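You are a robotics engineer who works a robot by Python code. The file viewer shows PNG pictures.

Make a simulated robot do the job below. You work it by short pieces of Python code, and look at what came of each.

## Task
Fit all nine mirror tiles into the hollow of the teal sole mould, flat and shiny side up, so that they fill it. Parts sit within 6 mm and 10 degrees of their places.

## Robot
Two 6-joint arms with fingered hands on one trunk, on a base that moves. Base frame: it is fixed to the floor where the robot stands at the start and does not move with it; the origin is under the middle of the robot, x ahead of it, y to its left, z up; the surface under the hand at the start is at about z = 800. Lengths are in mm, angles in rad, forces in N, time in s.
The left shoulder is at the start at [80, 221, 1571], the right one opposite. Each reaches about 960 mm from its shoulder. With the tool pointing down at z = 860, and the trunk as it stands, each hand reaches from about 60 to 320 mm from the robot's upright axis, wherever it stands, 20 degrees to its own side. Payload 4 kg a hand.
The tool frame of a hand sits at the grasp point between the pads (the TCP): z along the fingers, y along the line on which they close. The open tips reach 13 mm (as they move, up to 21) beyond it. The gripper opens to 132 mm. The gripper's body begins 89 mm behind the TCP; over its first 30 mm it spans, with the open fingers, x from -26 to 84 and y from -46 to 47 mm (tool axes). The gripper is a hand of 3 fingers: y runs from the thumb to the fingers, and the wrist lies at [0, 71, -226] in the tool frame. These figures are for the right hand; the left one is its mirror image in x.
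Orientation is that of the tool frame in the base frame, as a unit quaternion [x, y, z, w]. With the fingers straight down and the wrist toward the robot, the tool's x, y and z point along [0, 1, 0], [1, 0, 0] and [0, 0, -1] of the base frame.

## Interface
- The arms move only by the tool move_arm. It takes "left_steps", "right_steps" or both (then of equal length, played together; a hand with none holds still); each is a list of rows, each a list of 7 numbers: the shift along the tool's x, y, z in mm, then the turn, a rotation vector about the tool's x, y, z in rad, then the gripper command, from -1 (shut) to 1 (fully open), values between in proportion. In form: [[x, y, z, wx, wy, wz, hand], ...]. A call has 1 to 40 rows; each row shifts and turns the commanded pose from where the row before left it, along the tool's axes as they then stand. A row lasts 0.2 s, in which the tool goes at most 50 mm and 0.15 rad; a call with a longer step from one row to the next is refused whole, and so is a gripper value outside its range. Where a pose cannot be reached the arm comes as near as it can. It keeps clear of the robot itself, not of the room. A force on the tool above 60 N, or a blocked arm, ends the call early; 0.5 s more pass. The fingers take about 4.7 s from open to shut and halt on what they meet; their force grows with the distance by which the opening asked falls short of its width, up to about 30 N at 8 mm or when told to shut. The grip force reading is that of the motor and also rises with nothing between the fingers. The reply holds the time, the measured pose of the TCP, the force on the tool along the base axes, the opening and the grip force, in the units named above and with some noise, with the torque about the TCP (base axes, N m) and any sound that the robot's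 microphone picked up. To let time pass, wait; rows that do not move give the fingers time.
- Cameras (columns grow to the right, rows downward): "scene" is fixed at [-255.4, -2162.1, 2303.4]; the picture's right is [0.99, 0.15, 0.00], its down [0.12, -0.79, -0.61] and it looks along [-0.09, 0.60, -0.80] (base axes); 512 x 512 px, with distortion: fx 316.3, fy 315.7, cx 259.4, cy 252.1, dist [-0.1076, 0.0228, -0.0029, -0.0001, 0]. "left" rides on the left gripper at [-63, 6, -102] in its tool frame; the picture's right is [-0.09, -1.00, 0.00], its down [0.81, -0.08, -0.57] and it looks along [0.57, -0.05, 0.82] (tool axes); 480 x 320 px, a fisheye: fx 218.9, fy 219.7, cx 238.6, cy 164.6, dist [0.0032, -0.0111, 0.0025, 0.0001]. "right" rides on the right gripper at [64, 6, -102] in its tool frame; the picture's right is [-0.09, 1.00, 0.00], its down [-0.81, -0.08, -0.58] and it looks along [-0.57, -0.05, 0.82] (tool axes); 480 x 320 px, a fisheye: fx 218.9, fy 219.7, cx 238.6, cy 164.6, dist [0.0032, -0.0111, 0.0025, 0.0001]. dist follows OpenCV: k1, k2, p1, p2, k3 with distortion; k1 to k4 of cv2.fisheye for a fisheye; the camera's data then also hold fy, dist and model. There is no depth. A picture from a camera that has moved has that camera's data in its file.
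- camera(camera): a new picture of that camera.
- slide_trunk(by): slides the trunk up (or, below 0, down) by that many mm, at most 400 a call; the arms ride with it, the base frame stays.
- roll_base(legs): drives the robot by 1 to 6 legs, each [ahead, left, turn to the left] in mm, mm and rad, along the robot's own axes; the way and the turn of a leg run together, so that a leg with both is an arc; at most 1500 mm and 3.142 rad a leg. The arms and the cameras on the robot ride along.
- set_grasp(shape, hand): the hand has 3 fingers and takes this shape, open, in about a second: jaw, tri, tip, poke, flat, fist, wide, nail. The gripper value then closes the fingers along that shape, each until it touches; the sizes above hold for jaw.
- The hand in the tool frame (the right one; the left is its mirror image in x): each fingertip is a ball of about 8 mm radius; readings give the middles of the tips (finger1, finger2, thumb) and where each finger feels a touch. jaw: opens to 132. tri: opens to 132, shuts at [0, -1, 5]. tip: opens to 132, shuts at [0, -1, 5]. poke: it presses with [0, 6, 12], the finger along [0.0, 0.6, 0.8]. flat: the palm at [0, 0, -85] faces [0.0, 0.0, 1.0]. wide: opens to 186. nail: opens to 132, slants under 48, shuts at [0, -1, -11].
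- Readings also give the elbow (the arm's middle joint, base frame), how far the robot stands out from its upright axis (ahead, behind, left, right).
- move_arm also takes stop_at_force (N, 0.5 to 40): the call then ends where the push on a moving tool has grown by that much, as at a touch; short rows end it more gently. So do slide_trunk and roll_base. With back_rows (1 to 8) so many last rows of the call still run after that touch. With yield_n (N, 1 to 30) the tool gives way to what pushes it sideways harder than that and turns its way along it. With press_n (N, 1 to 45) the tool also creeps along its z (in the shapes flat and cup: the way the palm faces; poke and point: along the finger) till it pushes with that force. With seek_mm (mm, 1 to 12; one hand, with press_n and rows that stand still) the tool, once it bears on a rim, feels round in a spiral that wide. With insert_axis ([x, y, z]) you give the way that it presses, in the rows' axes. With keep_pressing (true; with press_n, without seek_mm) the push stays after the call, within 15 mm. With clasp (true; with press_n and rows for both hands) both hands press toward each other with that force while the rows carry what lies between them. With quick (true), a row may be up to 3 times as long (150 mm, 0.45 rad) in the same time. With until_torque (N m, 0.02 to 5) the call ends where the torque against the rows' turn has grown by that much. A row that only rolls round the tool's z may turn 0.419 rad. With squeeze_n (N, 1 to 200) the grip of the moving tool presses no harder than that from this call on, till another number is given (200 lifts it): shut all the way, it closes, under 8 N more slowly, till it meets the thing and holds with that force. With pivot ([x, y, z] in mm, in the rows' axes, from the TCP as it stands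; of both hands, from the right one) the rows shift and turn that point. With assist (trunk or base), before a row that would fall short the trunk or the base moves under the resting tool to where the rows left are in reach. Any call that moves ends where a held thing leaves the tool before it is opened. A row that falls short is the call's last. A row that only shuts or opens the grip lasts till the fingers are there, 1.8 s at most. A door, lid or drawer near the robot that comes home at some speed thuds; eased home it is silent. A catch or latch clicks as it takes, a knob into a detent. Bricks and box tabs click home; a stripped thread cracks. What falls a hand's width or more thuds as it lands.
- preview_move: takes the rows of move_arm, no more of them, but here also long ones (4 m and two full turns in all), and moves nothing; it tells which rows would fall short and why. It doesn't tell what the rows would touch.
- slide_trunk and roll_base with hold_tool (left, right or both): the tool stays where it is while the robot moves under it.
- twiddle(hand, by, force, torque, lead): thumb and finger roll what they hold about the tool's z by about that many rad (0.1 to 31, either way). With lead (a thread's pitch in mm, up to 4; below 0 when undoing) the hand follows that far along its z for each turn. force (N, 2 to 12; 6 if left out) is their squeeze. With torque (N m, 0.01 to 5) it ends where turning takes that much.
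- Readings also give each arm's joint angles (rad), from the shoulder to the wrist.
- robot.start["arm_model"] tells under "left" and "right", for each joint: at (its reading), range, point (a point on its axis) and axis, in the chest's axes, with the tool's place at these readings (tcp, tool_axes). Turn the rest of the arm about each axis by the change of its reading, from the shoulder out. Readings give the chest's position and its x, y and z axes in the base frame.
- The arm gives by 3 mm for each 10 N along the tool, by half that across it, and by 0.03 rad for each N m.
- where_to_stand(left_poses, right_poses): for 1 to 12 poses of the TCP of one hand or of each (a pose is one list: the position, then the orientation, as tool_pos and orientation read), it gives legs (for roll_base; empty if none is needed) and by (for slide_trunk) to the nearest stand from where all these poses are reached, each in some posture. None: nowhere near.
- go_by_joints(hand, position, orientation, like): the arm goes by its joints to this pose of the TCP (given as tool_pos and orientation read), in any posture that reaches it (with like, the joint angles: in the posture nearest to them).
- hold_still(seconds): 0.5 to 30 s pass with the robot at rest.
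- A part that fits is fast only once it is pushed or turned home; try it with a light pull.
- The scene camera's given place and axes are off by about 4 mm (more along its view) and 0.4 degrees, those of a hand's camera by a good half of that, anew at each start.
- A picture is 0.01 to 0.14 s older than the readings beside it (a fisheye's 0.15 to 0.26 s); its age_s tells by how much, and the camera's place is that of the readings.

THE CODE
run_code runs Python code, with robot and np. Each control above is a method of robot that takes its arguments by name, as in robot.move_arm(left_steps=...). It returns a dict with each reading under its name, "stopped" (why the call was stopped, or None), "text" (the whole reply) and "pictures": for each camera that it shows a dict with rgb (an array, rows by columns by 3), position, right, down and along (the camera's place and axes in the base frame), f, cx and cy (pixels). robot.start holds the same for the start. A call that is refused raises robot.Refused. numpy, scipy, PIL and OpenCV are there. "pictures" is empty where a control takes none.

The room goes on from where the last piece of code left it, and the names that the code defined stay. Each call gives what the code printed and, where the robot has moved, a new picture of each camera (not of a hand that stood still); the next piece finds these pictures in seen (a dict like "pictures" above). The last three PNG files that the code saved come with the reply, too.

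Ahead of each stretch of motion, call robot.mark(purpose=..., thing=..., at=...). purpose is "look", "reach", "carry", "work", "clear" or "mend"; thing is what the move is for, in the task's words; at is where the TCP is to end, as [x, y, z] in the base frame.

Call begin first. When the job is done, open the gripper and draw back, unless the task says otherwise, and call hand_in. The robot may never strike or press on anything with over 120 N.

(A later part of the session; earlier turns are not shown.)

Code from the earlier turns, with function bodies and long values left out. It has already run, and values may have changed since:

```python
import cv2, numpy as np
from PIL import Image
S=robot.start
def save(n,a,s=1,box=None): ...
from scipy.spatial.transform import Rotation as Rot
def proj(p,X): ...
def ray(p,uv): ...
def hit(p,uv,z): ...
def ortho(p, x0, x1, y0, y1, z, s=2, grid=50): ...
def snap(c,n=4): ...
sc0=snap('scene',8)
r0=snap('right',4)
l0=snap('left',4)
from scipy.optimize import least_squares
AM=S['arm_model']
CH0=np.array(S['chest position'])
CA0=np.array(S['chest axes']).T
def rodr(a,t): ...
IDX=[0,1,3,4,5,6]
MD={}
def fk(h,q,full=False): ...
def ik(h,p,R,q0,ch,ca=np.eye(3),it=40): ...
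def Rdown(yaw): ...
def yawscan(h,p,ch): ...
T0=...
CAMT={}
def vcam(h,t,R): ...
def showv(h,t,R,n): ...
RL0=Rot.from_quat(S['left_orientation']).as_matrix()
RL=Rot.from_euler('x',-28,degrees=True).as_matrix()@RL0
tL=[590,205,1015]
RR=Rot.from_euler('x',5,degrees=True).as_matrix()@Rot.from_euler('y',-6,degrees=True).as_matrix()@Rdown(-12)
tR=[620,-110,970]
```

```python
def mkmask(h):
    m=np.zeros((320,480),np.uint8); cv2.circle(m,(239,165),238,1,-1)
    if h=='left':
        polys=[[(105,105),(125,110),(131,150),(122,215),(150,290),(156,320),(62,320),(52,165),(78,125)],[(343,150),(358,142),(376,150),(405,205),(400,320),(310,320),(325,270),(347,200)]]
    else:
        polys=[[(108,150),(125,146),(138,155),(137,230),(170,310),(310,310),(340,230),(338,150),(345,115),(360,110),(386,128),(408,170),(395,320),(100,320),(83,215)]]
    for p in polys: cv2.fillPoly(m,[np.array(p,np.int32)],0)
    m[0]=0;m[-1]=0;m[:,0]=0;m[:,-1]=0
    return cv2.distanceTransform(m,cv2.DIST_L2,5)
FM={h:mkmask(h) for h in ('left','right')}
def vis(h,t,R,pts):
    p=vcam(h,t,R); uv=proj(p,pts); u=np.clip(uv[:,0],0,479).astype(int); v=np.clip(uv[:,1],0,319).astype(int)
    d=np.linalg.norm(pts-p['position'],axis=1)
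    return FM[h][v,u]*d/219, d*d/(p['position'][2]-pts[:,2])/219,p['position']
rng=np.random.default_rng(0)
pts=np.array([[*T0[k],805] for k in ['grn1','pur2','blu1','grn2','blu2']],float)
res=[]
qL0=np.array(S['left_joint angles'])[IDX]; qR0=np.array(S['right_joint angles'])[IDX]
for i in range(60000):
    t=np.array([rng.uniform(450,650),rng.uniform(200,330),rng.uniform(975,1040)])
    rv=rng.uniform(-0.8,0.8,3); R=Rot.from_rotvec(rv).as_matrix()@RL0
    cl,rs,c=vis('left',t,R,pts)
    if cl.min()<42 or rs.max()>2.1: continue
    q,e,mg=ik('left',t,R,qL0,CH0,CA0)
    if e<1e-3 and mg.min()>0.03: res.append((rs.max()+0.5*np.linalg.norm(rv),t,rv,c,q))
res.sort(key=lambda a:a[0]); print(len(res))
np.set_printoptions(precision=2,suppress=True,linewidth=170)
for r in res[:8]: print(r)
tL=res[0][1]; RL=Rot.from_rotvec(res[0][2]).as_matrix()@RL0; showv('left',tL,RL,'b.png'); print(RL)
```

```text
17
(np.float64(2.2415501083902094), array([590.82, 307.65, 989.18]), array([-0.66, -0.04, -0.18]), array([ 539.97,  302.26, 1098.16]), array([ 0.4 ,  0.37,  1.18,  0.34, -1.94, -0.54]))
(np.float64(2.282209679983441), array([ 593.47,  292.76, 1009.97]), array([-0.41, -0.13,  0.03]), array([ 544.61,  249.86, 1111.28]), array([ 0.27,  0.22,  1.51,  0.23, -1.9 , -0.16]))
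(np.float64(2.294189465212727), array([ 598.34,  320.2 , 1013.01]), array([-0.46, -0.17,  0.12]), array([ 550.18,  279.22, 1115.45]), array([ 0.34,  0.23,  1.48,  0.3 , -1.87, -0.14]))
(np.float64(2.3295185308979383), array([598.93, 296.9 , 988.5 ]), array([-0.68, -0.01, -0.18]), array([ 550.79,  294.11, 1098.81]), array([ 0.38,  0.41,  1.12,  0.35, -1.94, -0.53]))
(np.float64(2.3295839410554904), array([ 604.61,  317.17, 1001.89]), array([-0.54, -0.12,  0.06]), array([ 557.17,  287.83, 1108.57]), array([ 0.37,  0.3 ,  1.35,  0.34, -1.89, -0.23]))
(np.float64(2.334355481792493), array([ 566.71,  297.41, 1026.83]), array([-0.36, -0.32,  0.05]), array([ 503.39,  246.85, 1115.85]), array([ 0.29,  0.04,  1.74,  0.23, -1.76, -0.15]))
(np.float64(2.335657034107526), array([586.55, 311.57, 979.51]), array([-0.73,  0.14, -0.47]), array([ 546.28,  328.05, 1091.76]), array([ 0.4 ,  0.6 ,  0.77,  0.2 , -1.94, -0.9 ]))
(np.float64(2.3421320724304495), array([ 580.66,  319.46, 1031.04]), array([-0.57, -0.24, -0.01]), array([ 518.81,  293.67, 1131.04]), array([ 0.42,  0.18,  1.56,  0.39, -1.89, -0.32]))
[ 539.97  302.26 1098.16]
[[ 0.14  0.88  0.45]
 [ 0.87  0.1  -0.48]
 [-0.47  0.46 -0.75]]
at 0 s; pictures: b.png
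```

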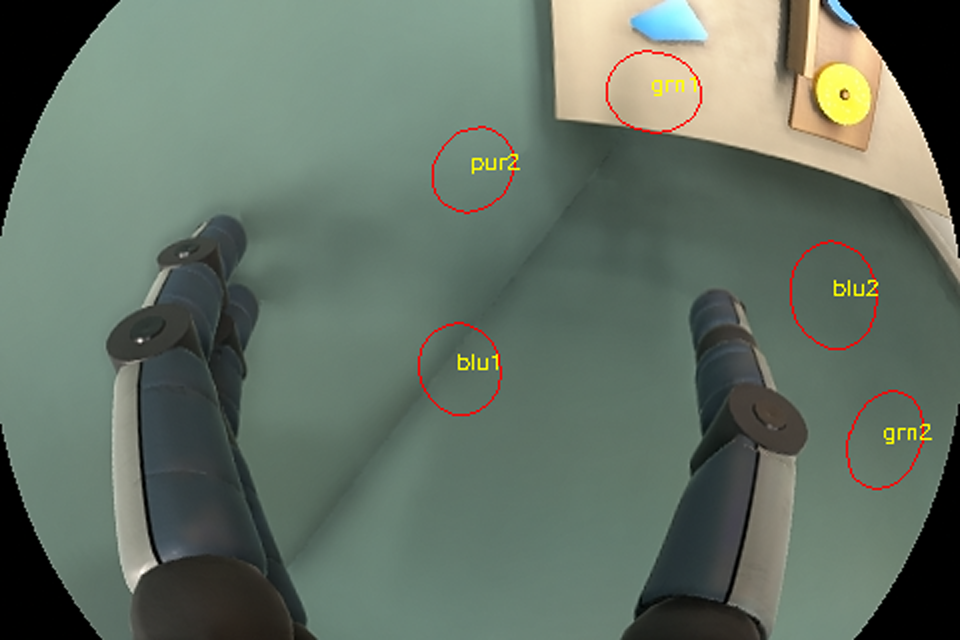

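```python
ST=dict(S); GR={'left':1.0,'right':1.0}; LOG=[]
def upd(r,show=True):
    ST.update({k:v for k,v in r.items() if k!='pictures'}); LOG.append(r['text'])
    if show: print(r['text'])
    return r
def pose(h): return np.array(ST[h+'_tool_pos'],float),Rot.from_quat(ST[h+'_orientation']).as_matrix()
def torows(p,R,path):
    rows=[]
    for (p2,R2,g) in path:
        rows.append([float(v) for v in [*(R.T@(p2-p)),*Rot.from_matrix(R.T@R2).as_rotvec(),g]]); p,R=p2,R2
    return rows
def line(p,R,p2,R2,g,n=None,v=35,w=0.11):
    p2=np.array(p2,float); rv=Rot.from_matrix(R2@R.T).as_rotvec()
    if n is None: n=max(1,int(np.ceil(max(np.linalg.norm(p2-p)/v,np.linalg.norm(rv)/w))))
    s=np.arange(1,n+1)/n; s=0.5*s+0.5*(3*s*s-2*s**3)
    return [(p+(p2-p)*a,Rot.from_rotvec(rv*a).as_matrix()@R,g) for a in s]
tL=np.array([591,300,992.]); RL=Rot.from_rotvec([-0.64,-0.05,-0.16]).as_matrix()@RL0
rl=torows(*pose('left'),line(*pose('left'),tL,RL,1,7)); rr=torows(*pose('right'),line(*pose('right'),tR,RR,1,7))
pv=robot.preview_move(left_steps=rl,right_steps=rr); print(pv)
```

```text
{'stopped': None, 'text': 'right hand would fall short: row 3 (row 3: joint 5 at its end (1 is at the shoulder); short by 20.0 mm and 0.052 rad; another posture of the arm reaches the last pose; with assist the robot looks for a place from which the rows are in reach)\nleft fingertips at the last pose, as now bent (base frame): [[655.0, 295.0, 1029.0], [658.0, 316.0, 1018.0], [526.0, 289.0, 955.0]]\nright fingertips at the last pose, as now bent (base frame): [[693.0, -114.0, 975.0], [688.0, -137.0, 973.0], [545.0, -93.0, 962.0]]', 'right hand would fall short': 'row 3 (row 3: joint 5 at its end (1 is at the shoulder); short by 20.0 mm and 0.052 rad; another posture of the arm reaches the last pose; with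 assist the robot looks for a place from which the rows are in reach)', 'left fingertips at the last pose, as now bent (base frame)': [[655.0, 295.0, 1029.0], [658.0, 316.0, 1018.0], [526.0, 289.0, 955.0]], 'right fingertips at the last pose, as now bent (base frame)': [[693.0, -114.0, 975.0], [688.0, -137.0, 973.0], [545.0, -93.0, 962.0]], 'pictures': {}}
at 0 s; pictures: scene
```

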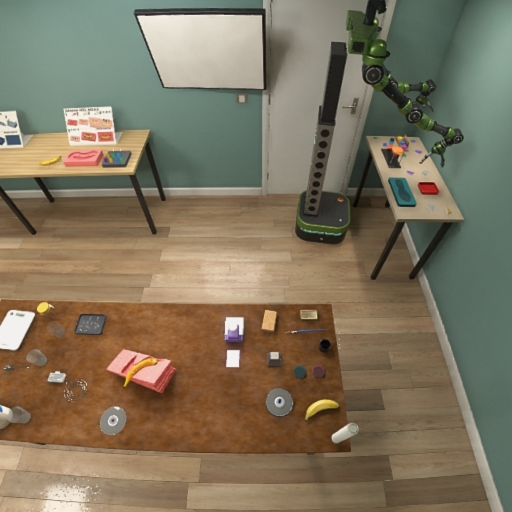

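```python
RR=Rot.from_euler('x',5,degrees=True).as_matrix()@Rot.from_euler('y',-13,degrees=True).as_matrix()@Rdown(-12); tR=np.array([635,-112,968.])
def line2(p,R,p2,R2,g,n):
    L=line(p,R,p2,R2,g,n); rv=Rot.from_matrix(R2@R.T).as_rotvec()
    return [(a[0],Rot.from_rotvec(rv*((i+1)/n)**0.7).as_matrix()@R,g) for i,a in enumerate(L)]
rr=torows(*pose('right'),line2(*pose('right'),tR,RR,1,7))
pv=robot.preview_move(left_steps=rl,right_steps=rr); print(pv['text'])
print(vis('right',tR,RR,np.array([[*T0[k],805.] for k in ['pur1','sil2','heel','toe','sil1','yel']])))
if 'short' not in pv['text']:
    robot.mark(purpose='look',thing='mirror tiles',at=tR.tolist())
    upd(robot.move_arm(left_steps=rl,right_steps=rr))
    r1=snap('right',6); l1=snap('left',6)
    save('a.png',r1['rgb'],3); save('b.png',l1['rgb'],3)
    save('c.png',ortho(l1,280,820,-130,460,808,2))
```

```text
right hand would fall short: row 1 (row 1: joint 5 at its end (1 is at the shoulder); short by 9.0 mm and 0.07 rad; another posture of the arm reaches the last pose; with assist the robot looks for a place from which the rows are in reach)
left fingertips at the last pose, as now bent (base frame): [[655.0, 295.0, 1029.0], [658.0, 316.0, 1018.0], [526.0, 289.0, 955.0]]
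right fingertips at the last pose, as now bent (base frame): [[707.0, -116.0, 983.0], [702.0, -140.0, 979.0], [562.0, -94.0, 952.0]]
(array([84.02, 57.  , 11.27, 72.11, 75.83,  0.  ]), array([1.28, 1.35, 2.08, 3.84, 3.92, 4.59]), array([ 630.47,  -58.72, 1077.33]))
at 0 s; pictures: scene
```

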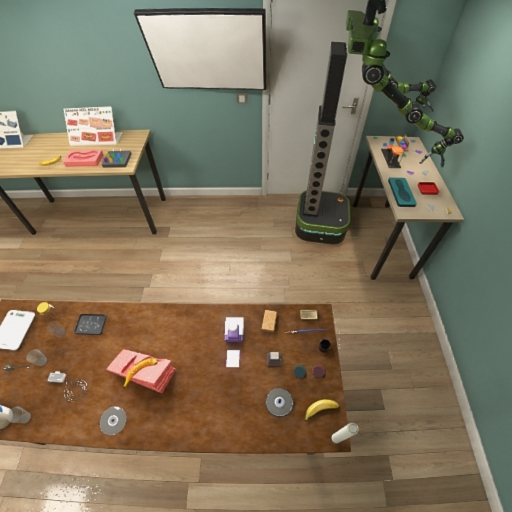

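```python
def chest(): return np.array(ST['chest position']),Rot.from_matrix(np.array(ST['chest axes']).T).as_matrix()
def qnow(h): return np.array(ST[h+'_joint angles'])[IDX]
def trace(h,path,q=None,ch=None,show=True):
    q=qnow(h) if q is None else q; c,ca=chest() if ch is None else ch; out=[]
    for p,R,g in path:
        q,e,mg=ik(h,p,R,q,c,ca); out.append(np.r_[q,e*1000,mg.min()])
    if show: print(np.array(out))
    return np.array(out)
trace('right',line2(*pose('right'),tR,RR,1,7))
RR=Rot.from_euler('x',5,degrees=True).as_matrix()@Rot.from_euler('y',-4,degrees=True).as_matrix()@Rdown(-12); tR=np.array([622,-112,968.])
pth=line(*pose('right'),tR,RR,1,7); trace('right',pth); trace('left',line(*pose('left'),tL,RL,1,7))
rr=torows(*pose('right'),pth)
print(robot.preview_move(left_steps=rl,right_steps=rr)['text'])
```

```text
[[ 0.    0.79  0.59  0.06 -2.02  0.05  0.   -0.01]
 [-0.01  0.74  0.68  0.11 -2.01  0.1   0.04 -0.01]
 [-0.04  0.7   0.73  0.15 -1.99  0.16  0.01  0.01]
 [-0.06  0.67  0.77  0.19 -1.96  0.21  0.01  0.04]
 [-0.09  0.64  0.79  0.23 -1.93  0.25  0.01  0.08]
 [-0.11  0.62  0.82  0.26 -1.9   0.29  0.    0.11]
 [-0.13  0.6   0.84  0.28 -1.87  0.33  0.    0.14]]
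[[-0.01  0.9   0.36  0.03 -1.96  0.03  0.01  0.05]
 [-0.02  0.86  0.43  0.07 -1.97  0.07  0.07  0.04]
 [-0.05  0.82  0.48  0.12 -1.97  0.13  0.03  0.04]
 [-0.07  0.79  0.52  0.18 -1.96  0.19  0.01  0.05]
 [-0.09  0.76  0.56  0.23 -1.94  0.24  0.01  0.06]
 [-0.11  0.74  0.58  0.27 -1.92  0.28  0.    0.08]
 [-0.12  0.73  0.59  0.29 -1.91  0.31  0.    0.1 ]]
[[ 0.32  0.61  1.02 -0.16 -1.81 -0.3   0.    0.19]
 [ 0.33  0.56  1.09 -0.08 -1.85 -0.34  0.03  0.16]
 [ 0.34  0.5   1.15  0.02 -1.88 -0.37  0.04  0.12]
 [ 0.36  0.45  1.2   0.12 -1.91 -0.41  0.04  0.1 ]
 [ 0.37  0.4   1.22  0.21 -1.92 -0.44  0.03  0.08]
 [ 0.38  0.37  1.23  0.29 -1.93 -0.47  0.01  0.08]
 [ 0.39  0.35  1.23  0.34 -1.94 -0.49  0.    0.07]]
every row is in reach
left fingertips at the last pose, as now bent (base frame): [[655.0, 295.0, 1029.0], [658.0, 316.0, 1018.0], [526.0, 289.0, 955.0]]
right fingertips at the last pose, as now bent (base frame): [[695.0, -115.0, 971.0], [690.0, -139.0, 968.0], [547.0, -95.0, 963.0]]
at 0 s; pictures: scene
```

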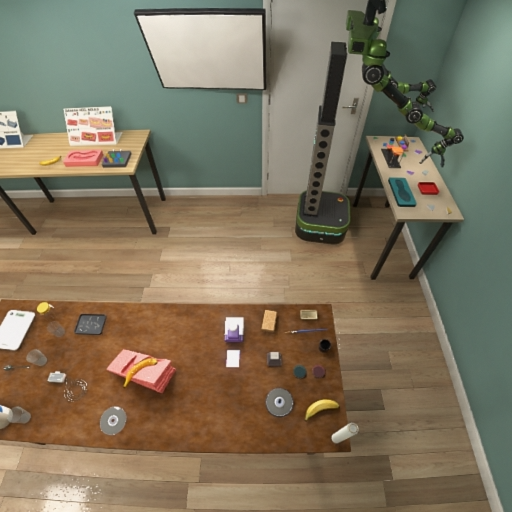

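```python
robot.mark(purpose='look',thing='mirror tiles',at=tR.tolist())
upd(robot.move_arm(left_steps=rl,right_steps=rr))
robot.camera(camera='right'); r1=snap('right',6); l1=snap('left',6)
def save(n,a,s=1,box=None):
    if box: a=a[box[1]:box[3],box[0]:box[2]]
    Image.fromarray(np.clip(cv2.resize(np.ascontiguousarray(a).astype(np.float32),None,fx=s,fy=s,interpolation=cv2.INTER_CUBIC),0,255).astype(np.uint8)).save(n)
save('a.png',r1['rgb'],3); save('b.png',l1['rgb'],3)
save('c.png',ortho(l1,280,820,-130,460,808,2))
```

```text
t: 2.9
left_tool_pos: [590.3, 298.1, 992.6]
left_orientation: [0.663, 0.662, 0.004, 0.348]
left_force: [-0.4, -0.1, 0.0]
left_ft_torque: [-0.01, -0.01, 0.03]
left_opening: 132.2
left_grip_force: 0.0
left_shape: jaw
left_fingertips: [[-12.0, 74.5, 4.5], [11.3, 73.6, 5.1], [0.4, -74.6, 3.8]]
left_joint angles: [0.386, 0.33, 0.0, 1.26, 0.349, -1.944, -0.49]
left_elbow: [223.9, 279.1, 1228.7]
right_tool_pos: [619.4, -111.6, 970.8]
right_orientation: [0.777, 0.628, 0.052, -0.011]
right_force: [-0.2, 0.2, -0.4]
right_ft_torque: [0.01, 0.02, -0.01]
right_opening: 131.8
right_grip_force: 0.1
right_shape: jaw
right_fingertips: [[12.5, 74.2, 4.6], [-11.9, 73.8, 5.1], [0.3, -74.6, 3.5]]
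right_joint angles: [-0.126, 0.675, 0.0, 0.705, 0.298, -1.965, 0.335]
right_elbow: [344.0, -186.3, 1303.8]
left joints allow a turn about the tool's z of: [2.443, -3.491]
right joints allow a turn about the tool's z of: [2.618, -3.316]
trunk travel left (down, up): [-824.0, 16.0]
robot x, y, heading: [2.4, -0.1, 0.002]
stands out: [728.0, 290.0, 469.0, 300.0]
chest position: [4.5, 2.0, 1572.4]
chest axes: [[1.0, 0.0, -0.0031], [0.0, 1.0, -0.0006], [0.0031, 0.0006, 1.0]]
at 3 s; pictures: scene, right, left, a.png, b.png, c.png
```

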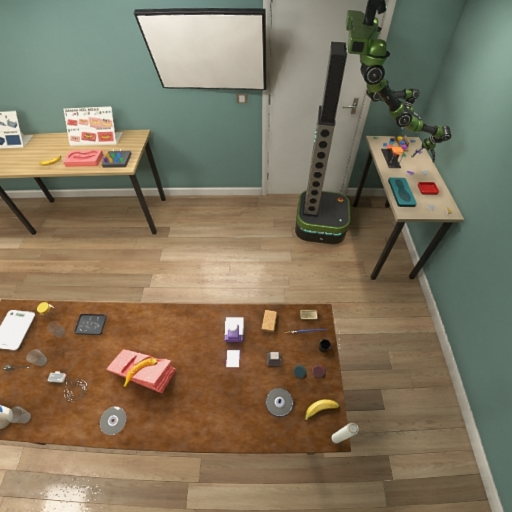

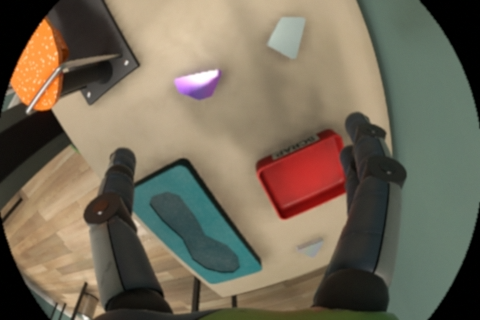

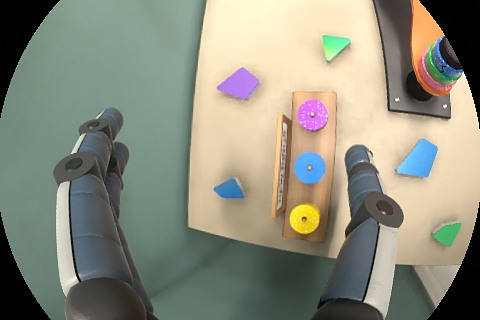

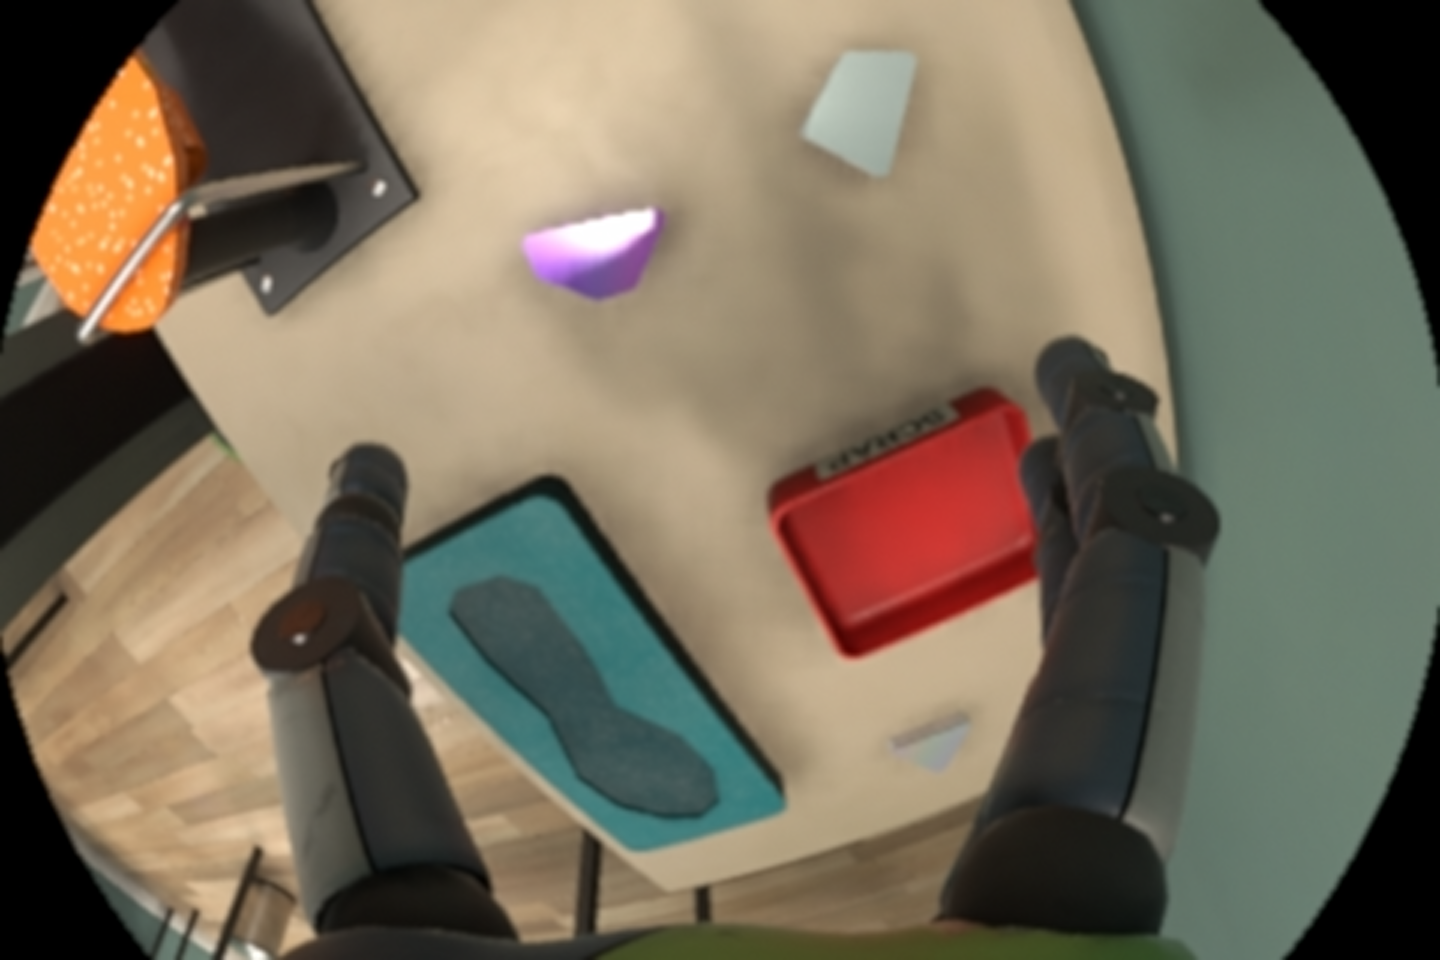

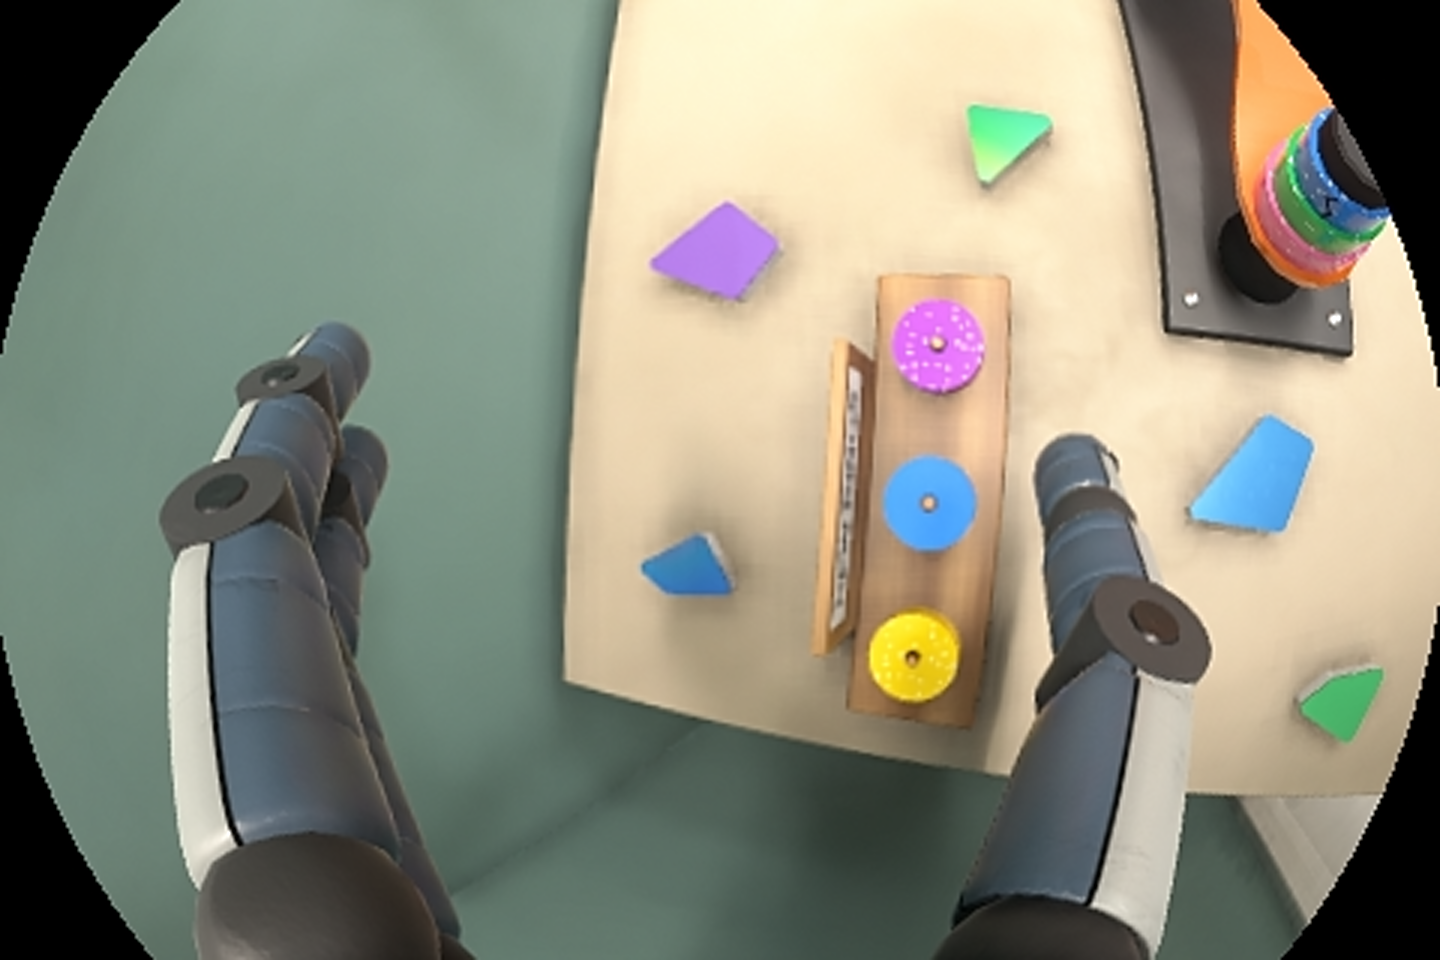

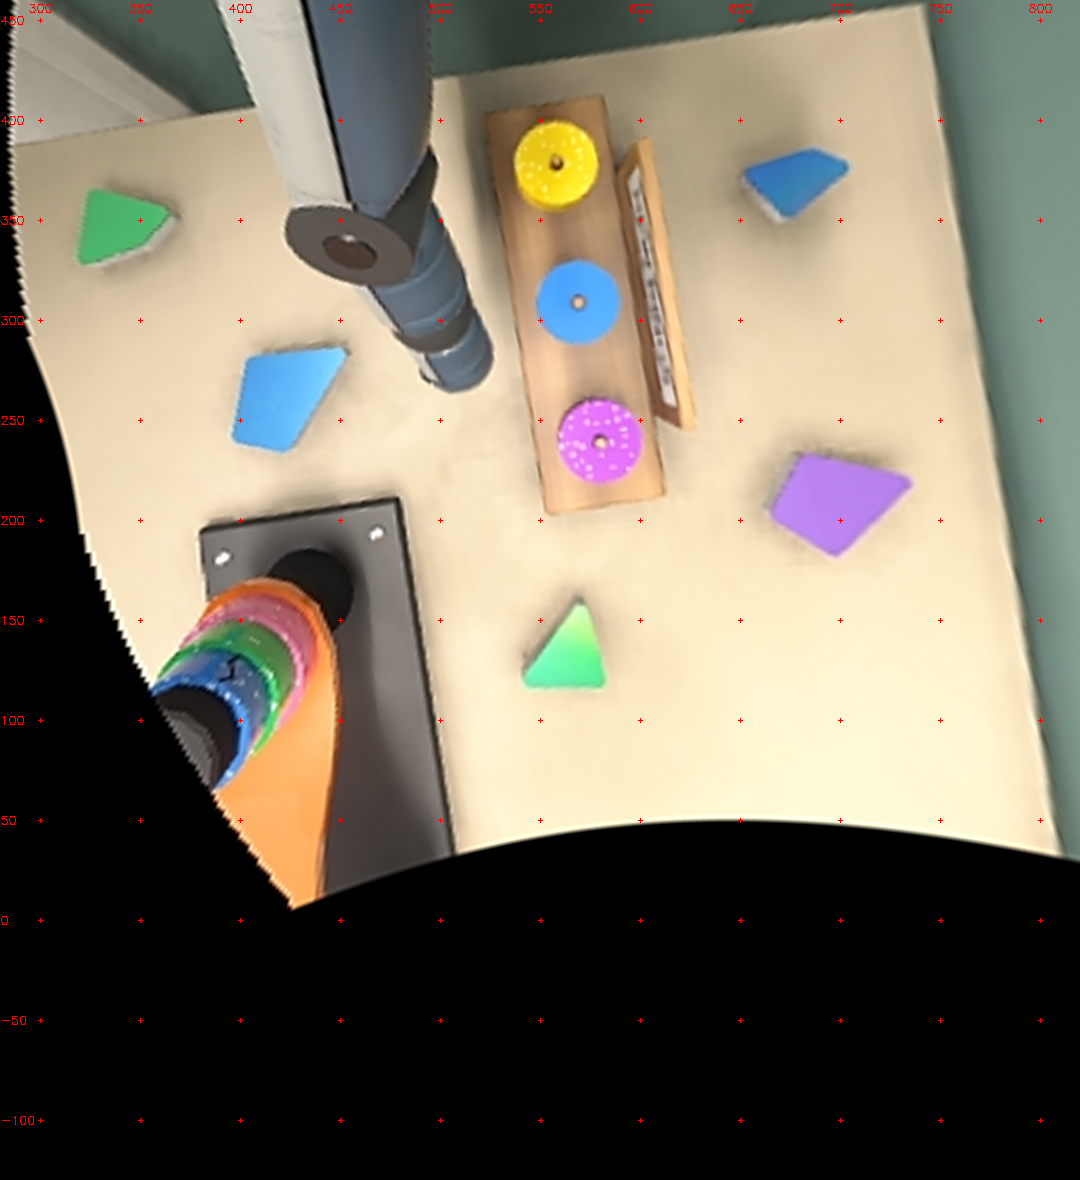

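```python
def tri(obs):
    A=np.zeros((3,3));b=np.zeros(3)
    for p,uv in obs:
        v=ray(p,uv)[0]; M=np.eye(3)-np.outer(v,v); A+=M; b+=M@p['position']
    X=np.linalg.solve(A,b); return X,[np.round(proj(p,X)-uv,1) for p,uv in obs]
def u3(x,y,s=3): return np.array([(x+.5)/s-.5,(y+.5)/s-.5])
print('table corner FL',tri([(l0,u3(835,178)),(l1,u3(565,680))]))
print('blue tip',tri([(l0,u3(946,35)),(l1,u3(641,569))]),tri([(l0,u3(1062,58)),(l1,u3(731,592))]))
print('table corner NR',tri([(r0,u3(500,722)),(r1,u3(668,890))]))
print('heel',tri([(r0,u3(319,301)),(r1,u3(448,611))]),tri([(r0,u3(376,262)),(r1,u3(497,575))]))
V=dict(yel=(r0,800,-465),sil1=(r0,675,-452),pur1=(r1,580,-92),sil2=(r1,700,-62),grn1=(l1,563,135),pur2=(l1,698,208),blu1=(l1,677,368),grn2=(l1,342,346),blu2=(l1,423,260))
ims=[]
for k,(p,x,y) in V.items():
    o=ortho(p,x-45,x+45,y-45,y+45,810,5,10); cv2.putText(o,k,(40,440),0,0.7,(0,0,0),2); ims.append(o)
save('a.png',np.vstack([np.hstack(ims[i*3:i*3+3]) for i in range(3)]))
save('b.png',np.hstack([ortho(p,390,570,-490,-160,820,4,20) for p in (r0,r1)]))
```

```text
table corner FL (array([743.05, 459.22, 804.94]), [array([0.2, 0.5]), array([-0.1, -0.4])])
blue tip (array([698.39, 374.7 , 817.76]), [array([0.2, 0.3]), array([-0.1, -0.3])]) (array([647.94, 371.05, 818.06]), [array([0.2, 0.4]), array([-0.1, -0.4])])
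table corner NR (array([ 421.46, -599.57,  793.1 ]), [array([ 0.6, -0.3]), array([-0.5,  0.4])])
heel (array([ 438.7 , -221.91,  819.72]), [array([ 0.3, -0.1]), array([-0.2,  0.2])]) (array([ 476.92, -209.9 ,  817.71]), [array([-0.3,  0.1]), array([ 0.2, -0.1])])
at 3 s; pictures: a.png, b.png
```

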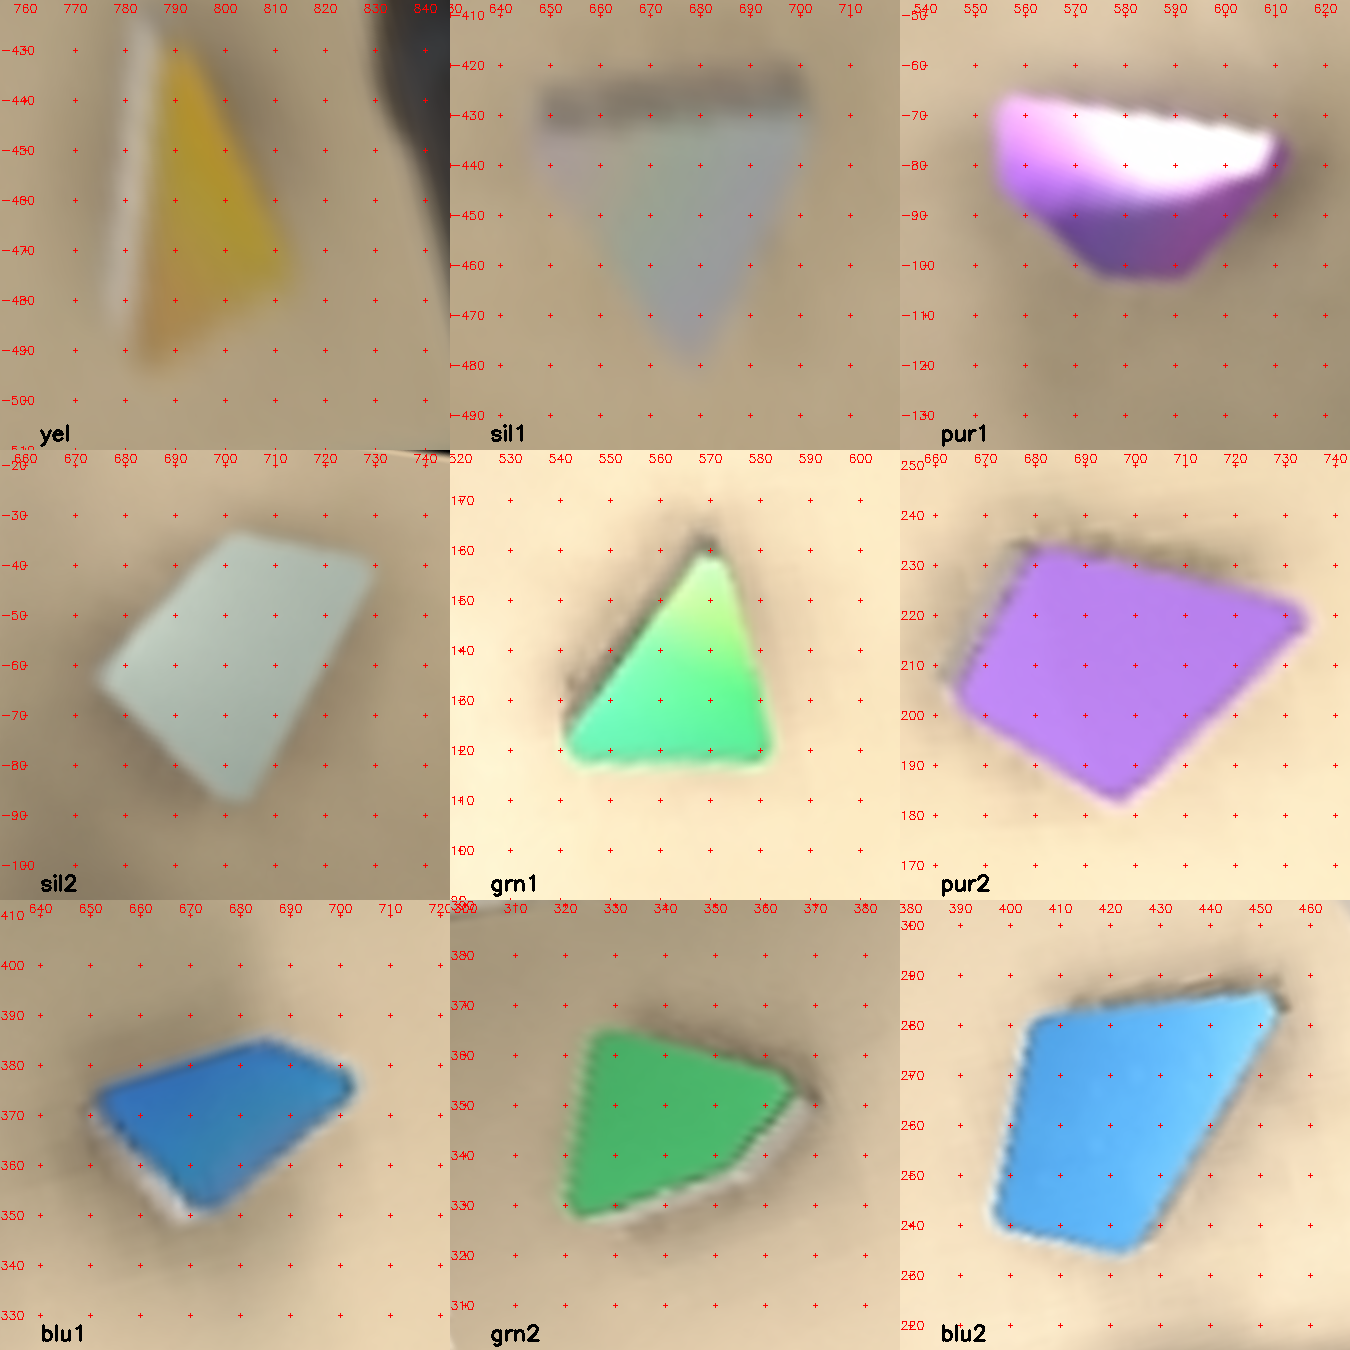

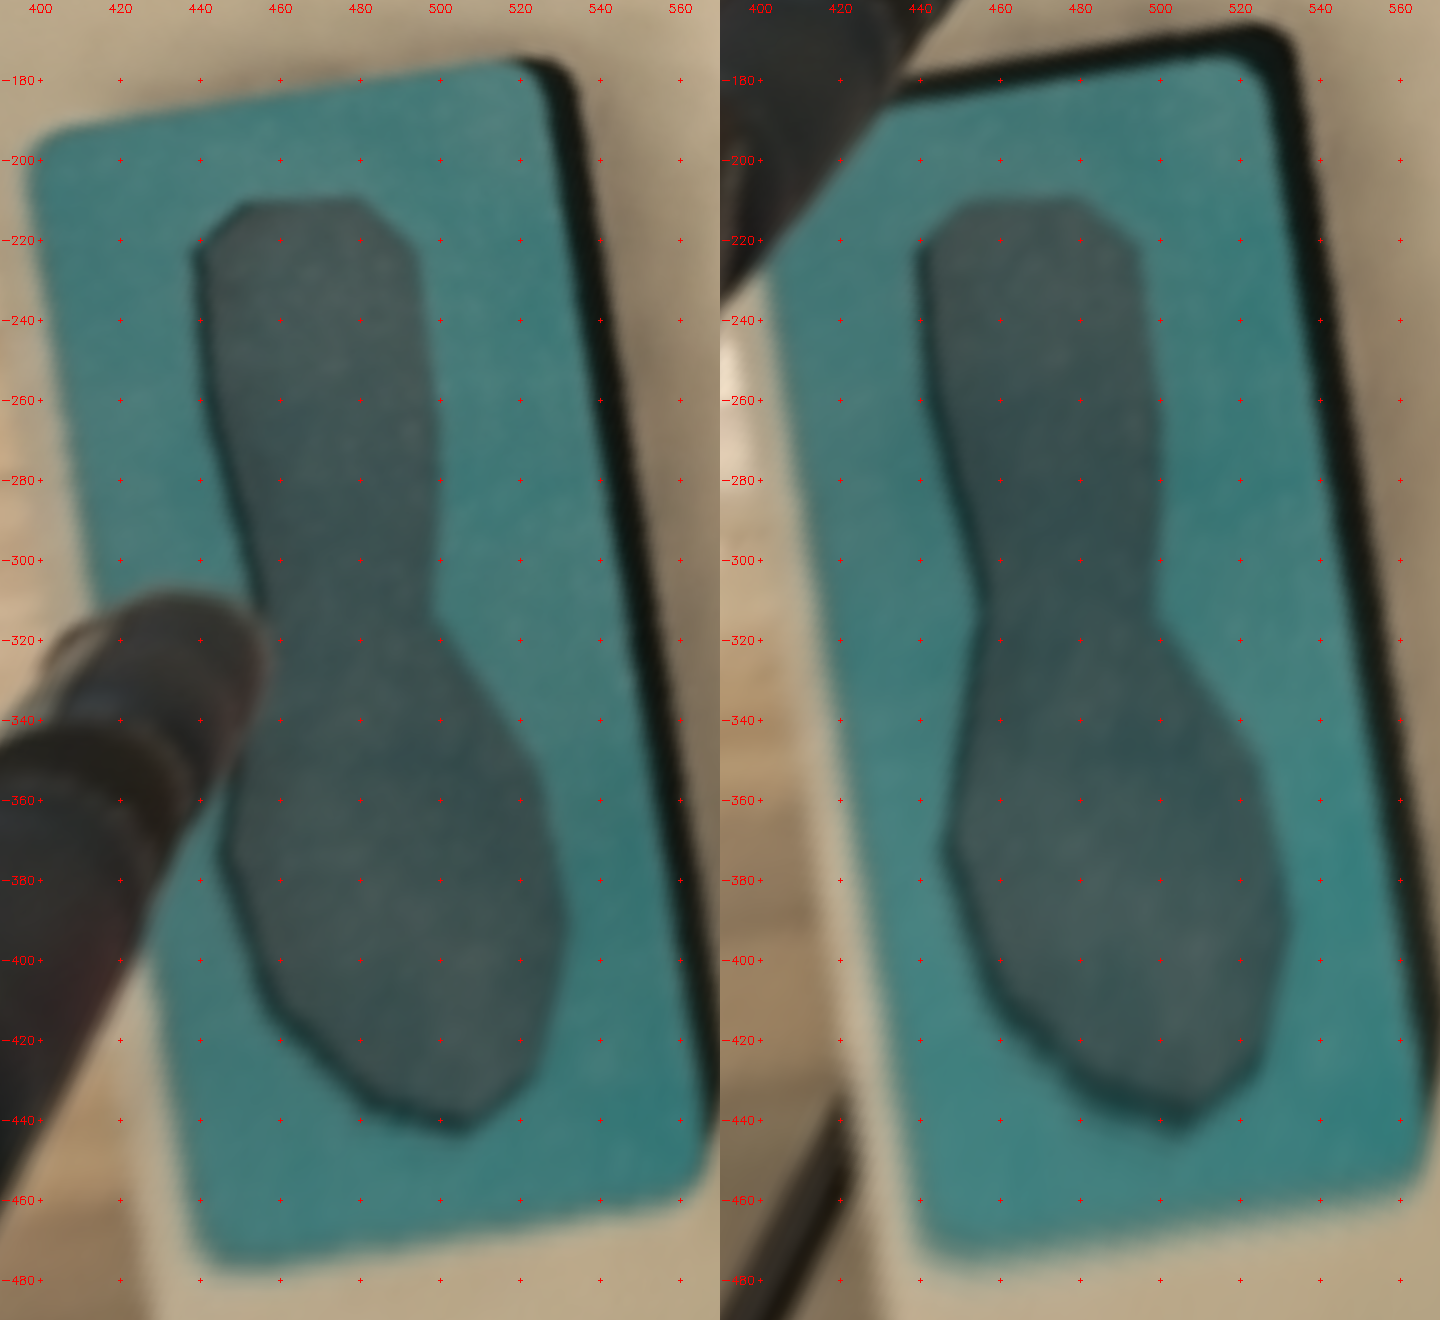

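```python
TP=dict(yel=[(787.5,-427),(791,-427),(814.5,-476),(786,-495),(782,-493)],
sil1=[(646,-434),(702,-428.5),(679.5,-481),(676,-481),(646,-439)],
pur1=[(554.5,-65.5),(612,-73.5),(613,-78),(592,-103),(574,-102.5),(554.5,-86)],
sil2=[(701,-33),(730.5,-39),(704.5,-87),(700,-87),(673.5,-63)],
grn1=[(568,160),(572,160),(583,117.5),(543,117.5),(540.5,122)],
pur2=[(680,234.5),(732,222),(734,217),(697,181.5),(662.5,203)],
blu1=[(650,373.5),(686,385.5),(703,377.5),(703,374),(673,349.5)],
grn2=[(326,365.5),(367,354),(354,337.5),(319,326)],
blu2=[(404,282),(451,286.5),(453.5,283),(425,234),(396,239.5)])
HOL=np.array([(438,-222),(451,-210.5),(479,-209),(494,-222),(500,-271),(498,-315),(524,-351),(533,-391),(524,-429),(507,-444),(482,-439),(457,-414),(444,-374),(453.5,-310),(440,-263)])
def area(P): P=np.array(P); return 0.5*np.sum(P[:,0]*np.roll(P[:,1],-1)-P[:,1]*np.roll(P[:,0],-1))
def cen(P):
    P=np.array(P); Q=np.roll(P,-1,0); c=P[:,0]*Q[:,1]-P[:,1]*Q[:,0]; return ((P+Q)*c[:,None]).sum(0)/(3*c.sum())
def ccw(P): P=np.array(P,float); return P if area(P)>0 else P[::-1]
TP={k:ccw(v) for k,v in TP.items()}; HOL=ccw(HOL)
print({k:round(area(v)) for k,v in TP.items()},sum(area(v) for v in TP.values()),area(HOL))
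def R2(d): a=np.radians(d); return np.array([[np.cos(a),-np.sin(a)],[np.sin(a),np.cos(a)]])
from scipy import fft as F, ndimage as ndi
import time
O=np.array([420,-465.]); W,H=128,270
def rast(P,o,w,h):
    m=np.zeros((h*4,w*4),np.uint8); cv2.fillPoly(m,[np.round(((P-o)*4+1.5)*16).astype(np.int32)],255,cv2.LINE_8,4)
    return cv2.resize(m,(w,h),interpolation=cv2.INTER_AREA).astype(np.float32)/255
ANG=np.arange(0,360,3); KF={}
for k,P in TP.items():
    L=[]
    for a in ANG:
        m=rast((P-cen(P))@R2(a).T,np.array([-64,-135.]),W,H); b=m>0.5
        sd=np.where(b,ndi.distance_transform_edt(b)-0.5,0.5-ndi.distance_transform_edt(~b))
        ker=np.where(sd>0,np.minimum(sd,4)*0.8,np.where(sd>-4,-0.33,0)).astype(np.float32)
        L.append(np.conj(F.rfft2(np.roll(ker,(-135,-64),(0,1)))))
    KF[k]=np.array(L)
occ0=1-rast(HOL,O,W,H)
t0=time.time(); beam=[(0,{},occ0)]
for lev in range(9):
    new=[]
    for sc,pl,occ in beam:
        fo=F.rfft2(occ); d=ndi.distance_transform_edt(occ<0.5); ys,xs=np.nonzero(d>7)
        if len(ys)==0: continue
        i=np.argmax(ys); yy,xx=np.mgrid[:H,:W]; far=(np.hypot(yy-ys[i],xx-xs[i])>32)*1e3
        for k in TP:
            if k in pl: continue
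            C=F.irfft2(KF[k]*fo,s=(H,W),workers=-1)+far.astype(np.float32); c=C.reshape(len(ANG),-1); j=c.argmin(1); v=c.min(1)
            loc=[a for a in np.argsort(v) if v[a]<=v[(a+np.arange(-4,5))%len(ANG)].min()][:2]
            for a in loc: new.append((sc+v[a],{**pl,k:(j[a]%W+O[0],j[a]//W+O[1],ANG[a])},occ,k))
    out=[]
    for sc,pl,occ,k in new:
        per=sum(np.linalg.norm(TP[t]-np.roll(TP[t],1,0),axis=1).sum() for t in pl); out.append((sc+0.55*per,sc,pl,occ,k))
    out.sort(key=lambda a:a[0]); beam=[]
    for _,sc,pl,occ,k in out[:20]:
        beam.append((sc,pl,np.minimum(1,occ+rast((TP[k]-cen(TP[k]))@R2(pl[k][2]).T+pl[k][:2],O,W,H))))
print(time.time()-t0,[round(b[0]) for b in beam])
COL=dict(yel=(230,200,40),sil1=(170,170,190),pur1=(230,120,240),sil2=(180,210,200),grn1=(120,250,150),pur2=(150,90,220),blu1=(40,100,200),grn2=(50,160,80),blu2=(100,180,255))
def draw(polys,s=3):
    im=np.full((H*s,W*s,3),255,np.uint8); f=lambda P:np.round(np.c_[(P[:,0]-O[0])*s,(H-(P[:,1]-O[1]))*s]).astype(np.int32)
    cv2.fillPoly(im,[f(HOL)],(60,60,60))
    for k,P in polys.items(): cv2.fillPoly(im,[f(P)],COL[k])
    for k,P in polys.items(): cv2.polylines(im,[f(P)],True,(0,0,0)); cv2.putText(im,k,tuple(int(v) for v in f(cen(P)[None])[0]-[15,0]),0,0.5,(0,0,0))
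    cv2.polylines(im,[f(HOL)],True,(255,0,0)); return im
save('a.png',np.hstack([draw({k:(TP[k]-cen(TP[k]))@R2(v[2]).T+v[:2] for k,v in b[1].items()}) for b in beam[:4]])); print(beam[0][1])
```

```text
{'yel': 1178, 'sil1': 1565, 'pur1': 1516, 'sil2': 1635, 'grn1': 1044, 'pur2': 2131, 'blu1': 980, 'grn2': 1064, 'blu2': 1925} 13039.0 14229.5
25.610631465911865 [-1161, -1158, -1158, -1157, -1156, -1156, -1155, -1154, -1153, -1147, -1146, -1146, -1145, -1144, -1144, -1143, -1142, -1140, -1139, -1139]
{'pur1': (np.float64(460.0), np.float64(-229.0), np.int64(222)), 'sil1': (np.float64(480.0), np.float64(-254.0), np.int64(270)), 'yel': (np.float64(465.0), np.float64(-278.0), np.int64(252)), 'pur2': (np.float64(474.0), np.float64(-314.0), np.int64(219)), 'blu2': (np.float64(488.0), np.float64(-349.0), np.int64(144)), 'grn1': (np.float64(516.0), np.float64(-373.0), np.int64(228)), 'blu1': (np.float64(463.0), np.float64(-373.0), np.int64(312)), 'grn2': (np.float64(469.0), np.float64(-404.0), np.int64(273)), 'sil2': (np.float64(500.0), np.float64(-408.0), np.int64(195))}
at 3 s; pictures: a.png
```

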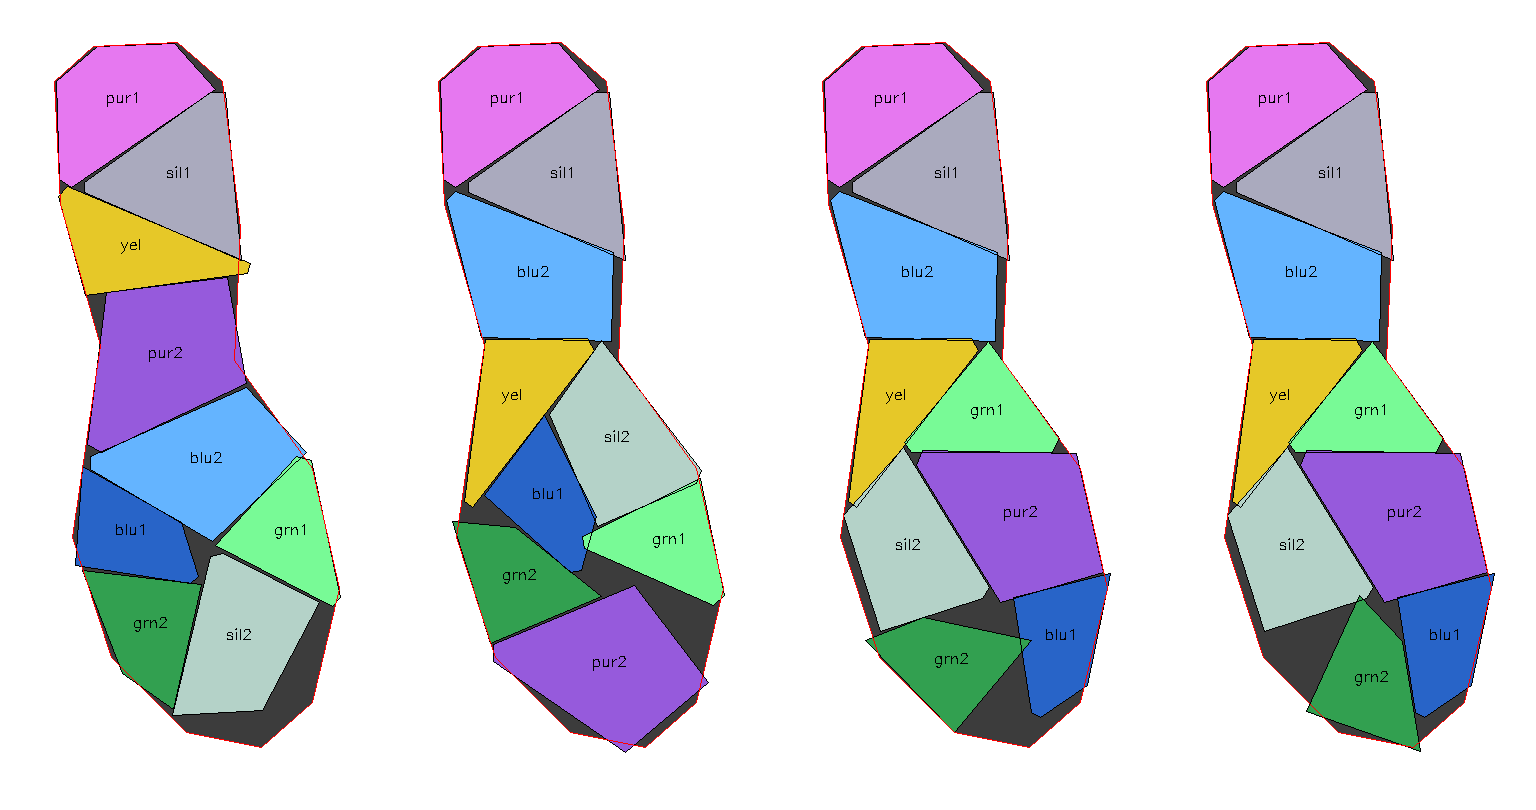

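```python
def sdpoly(X,P):
    A=P; B=np.roll(P,-1,0); E=B-A; D=X[:,None]-A[None]
    t=np.clip((D*E).sum(-1)/(E*E).sum(-1),0,1); d=np.linalg.norm(D-t[...,None]*E,axis=-1).min(1)
    c=((A[:,1]>X[:,1:2])!=(B[:,1]>X[:,1:2]))&(X[:,0:1]<E[:,0]*(X[:,1:2]-A[:,1])/np.where(E[:,1]==0,1e-9,E[:,1])+A[:,0])
    return np.where(c.sum(1)%2==1,-d,d)
def samp(P,st=3,trim=0):
    o=[]
    for a,b in zip(P,np.roll(P,-1,0)):
        L=np.linalg.norm(b-a)
        if L<=2*trim+1: continue
        o+= [a+(b-a)*t/L for t in np.linspace(trim,L-trim,max(2,int((L-2*trim)/st)+1))]
    return np.array(o)
SH={k:P-cen(P) for k,P in TP.items()}
def placed(k,v): return SH[k]@R2(v[2]).T+np.array(v[:2])
def relax(G,HOL):
    ks=list(G); SM={k:samp(SH[k],3,3) for k in ks}
    def res(x):
        Ps={k:placed(k,x[3*i:3*i+3]) for i,k in enumerate(ks)}; r=[]
        for i,k in enumerate(ks):
            X=SM[k]@R2(x[3*i+2]).T+x[3*i:3*i+2]
            r.append(np.min([-sdpoly(X,HOL)-x[-1]]+[sdpoly(X,Ps[j])-x[-2] for j in ks if j!=k],0))
        return np.concatenate(r)
    s=least_squares(res,np.r_[np.concatenate([G[k] for k in ks]),2,1].astype(float),loss='soft_l1')
    print('gap',s.x[-2:],'rms',np.sqrt(np.mean(s.fun**2)))
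    return {k:s.x[3*i:3*i+3] for i,k in enumerate(ks)}
G={k:np.array(v,float) for k,v in beam[2][1].items()}
for k,d in dict(sil1=2,blu2=4,yel=6,grn1=7,pur2=8,sil2=8,blu1=9).items(): G[k][1]-=d
G['grn2']=np.array([485,-424,-63.])
G=relax(G,HOL); print(G)
save('a.png',draw({k:placed(k,v) for k,v in G.items()},5))
```

```text
gap [0.98 1.14] rms 0.35667848134018404
{'pur1': array([ 460.49, -229.58,  224.2 ]), 'sil1': array([ 479.19, -256.11,  271.01]), 'blu2': array([ 470.85, -291.02,   98.34]), 'yel': array([ 464.49, -332.77,  145.14]), 'grn1': array([ 494.1 , -337.73,  125.64]), 'pur2': array([ 503.04, -372.6 ,  135.6 ]), 'sil2': array([ 467.12, -384.75,   60.39]), 'blu1': array([ 513.45, -415.38,  241.42]), 'grn2': array([ 485.29, -421.31,  -62.24])}
at 3 s; pictures: a.png
```

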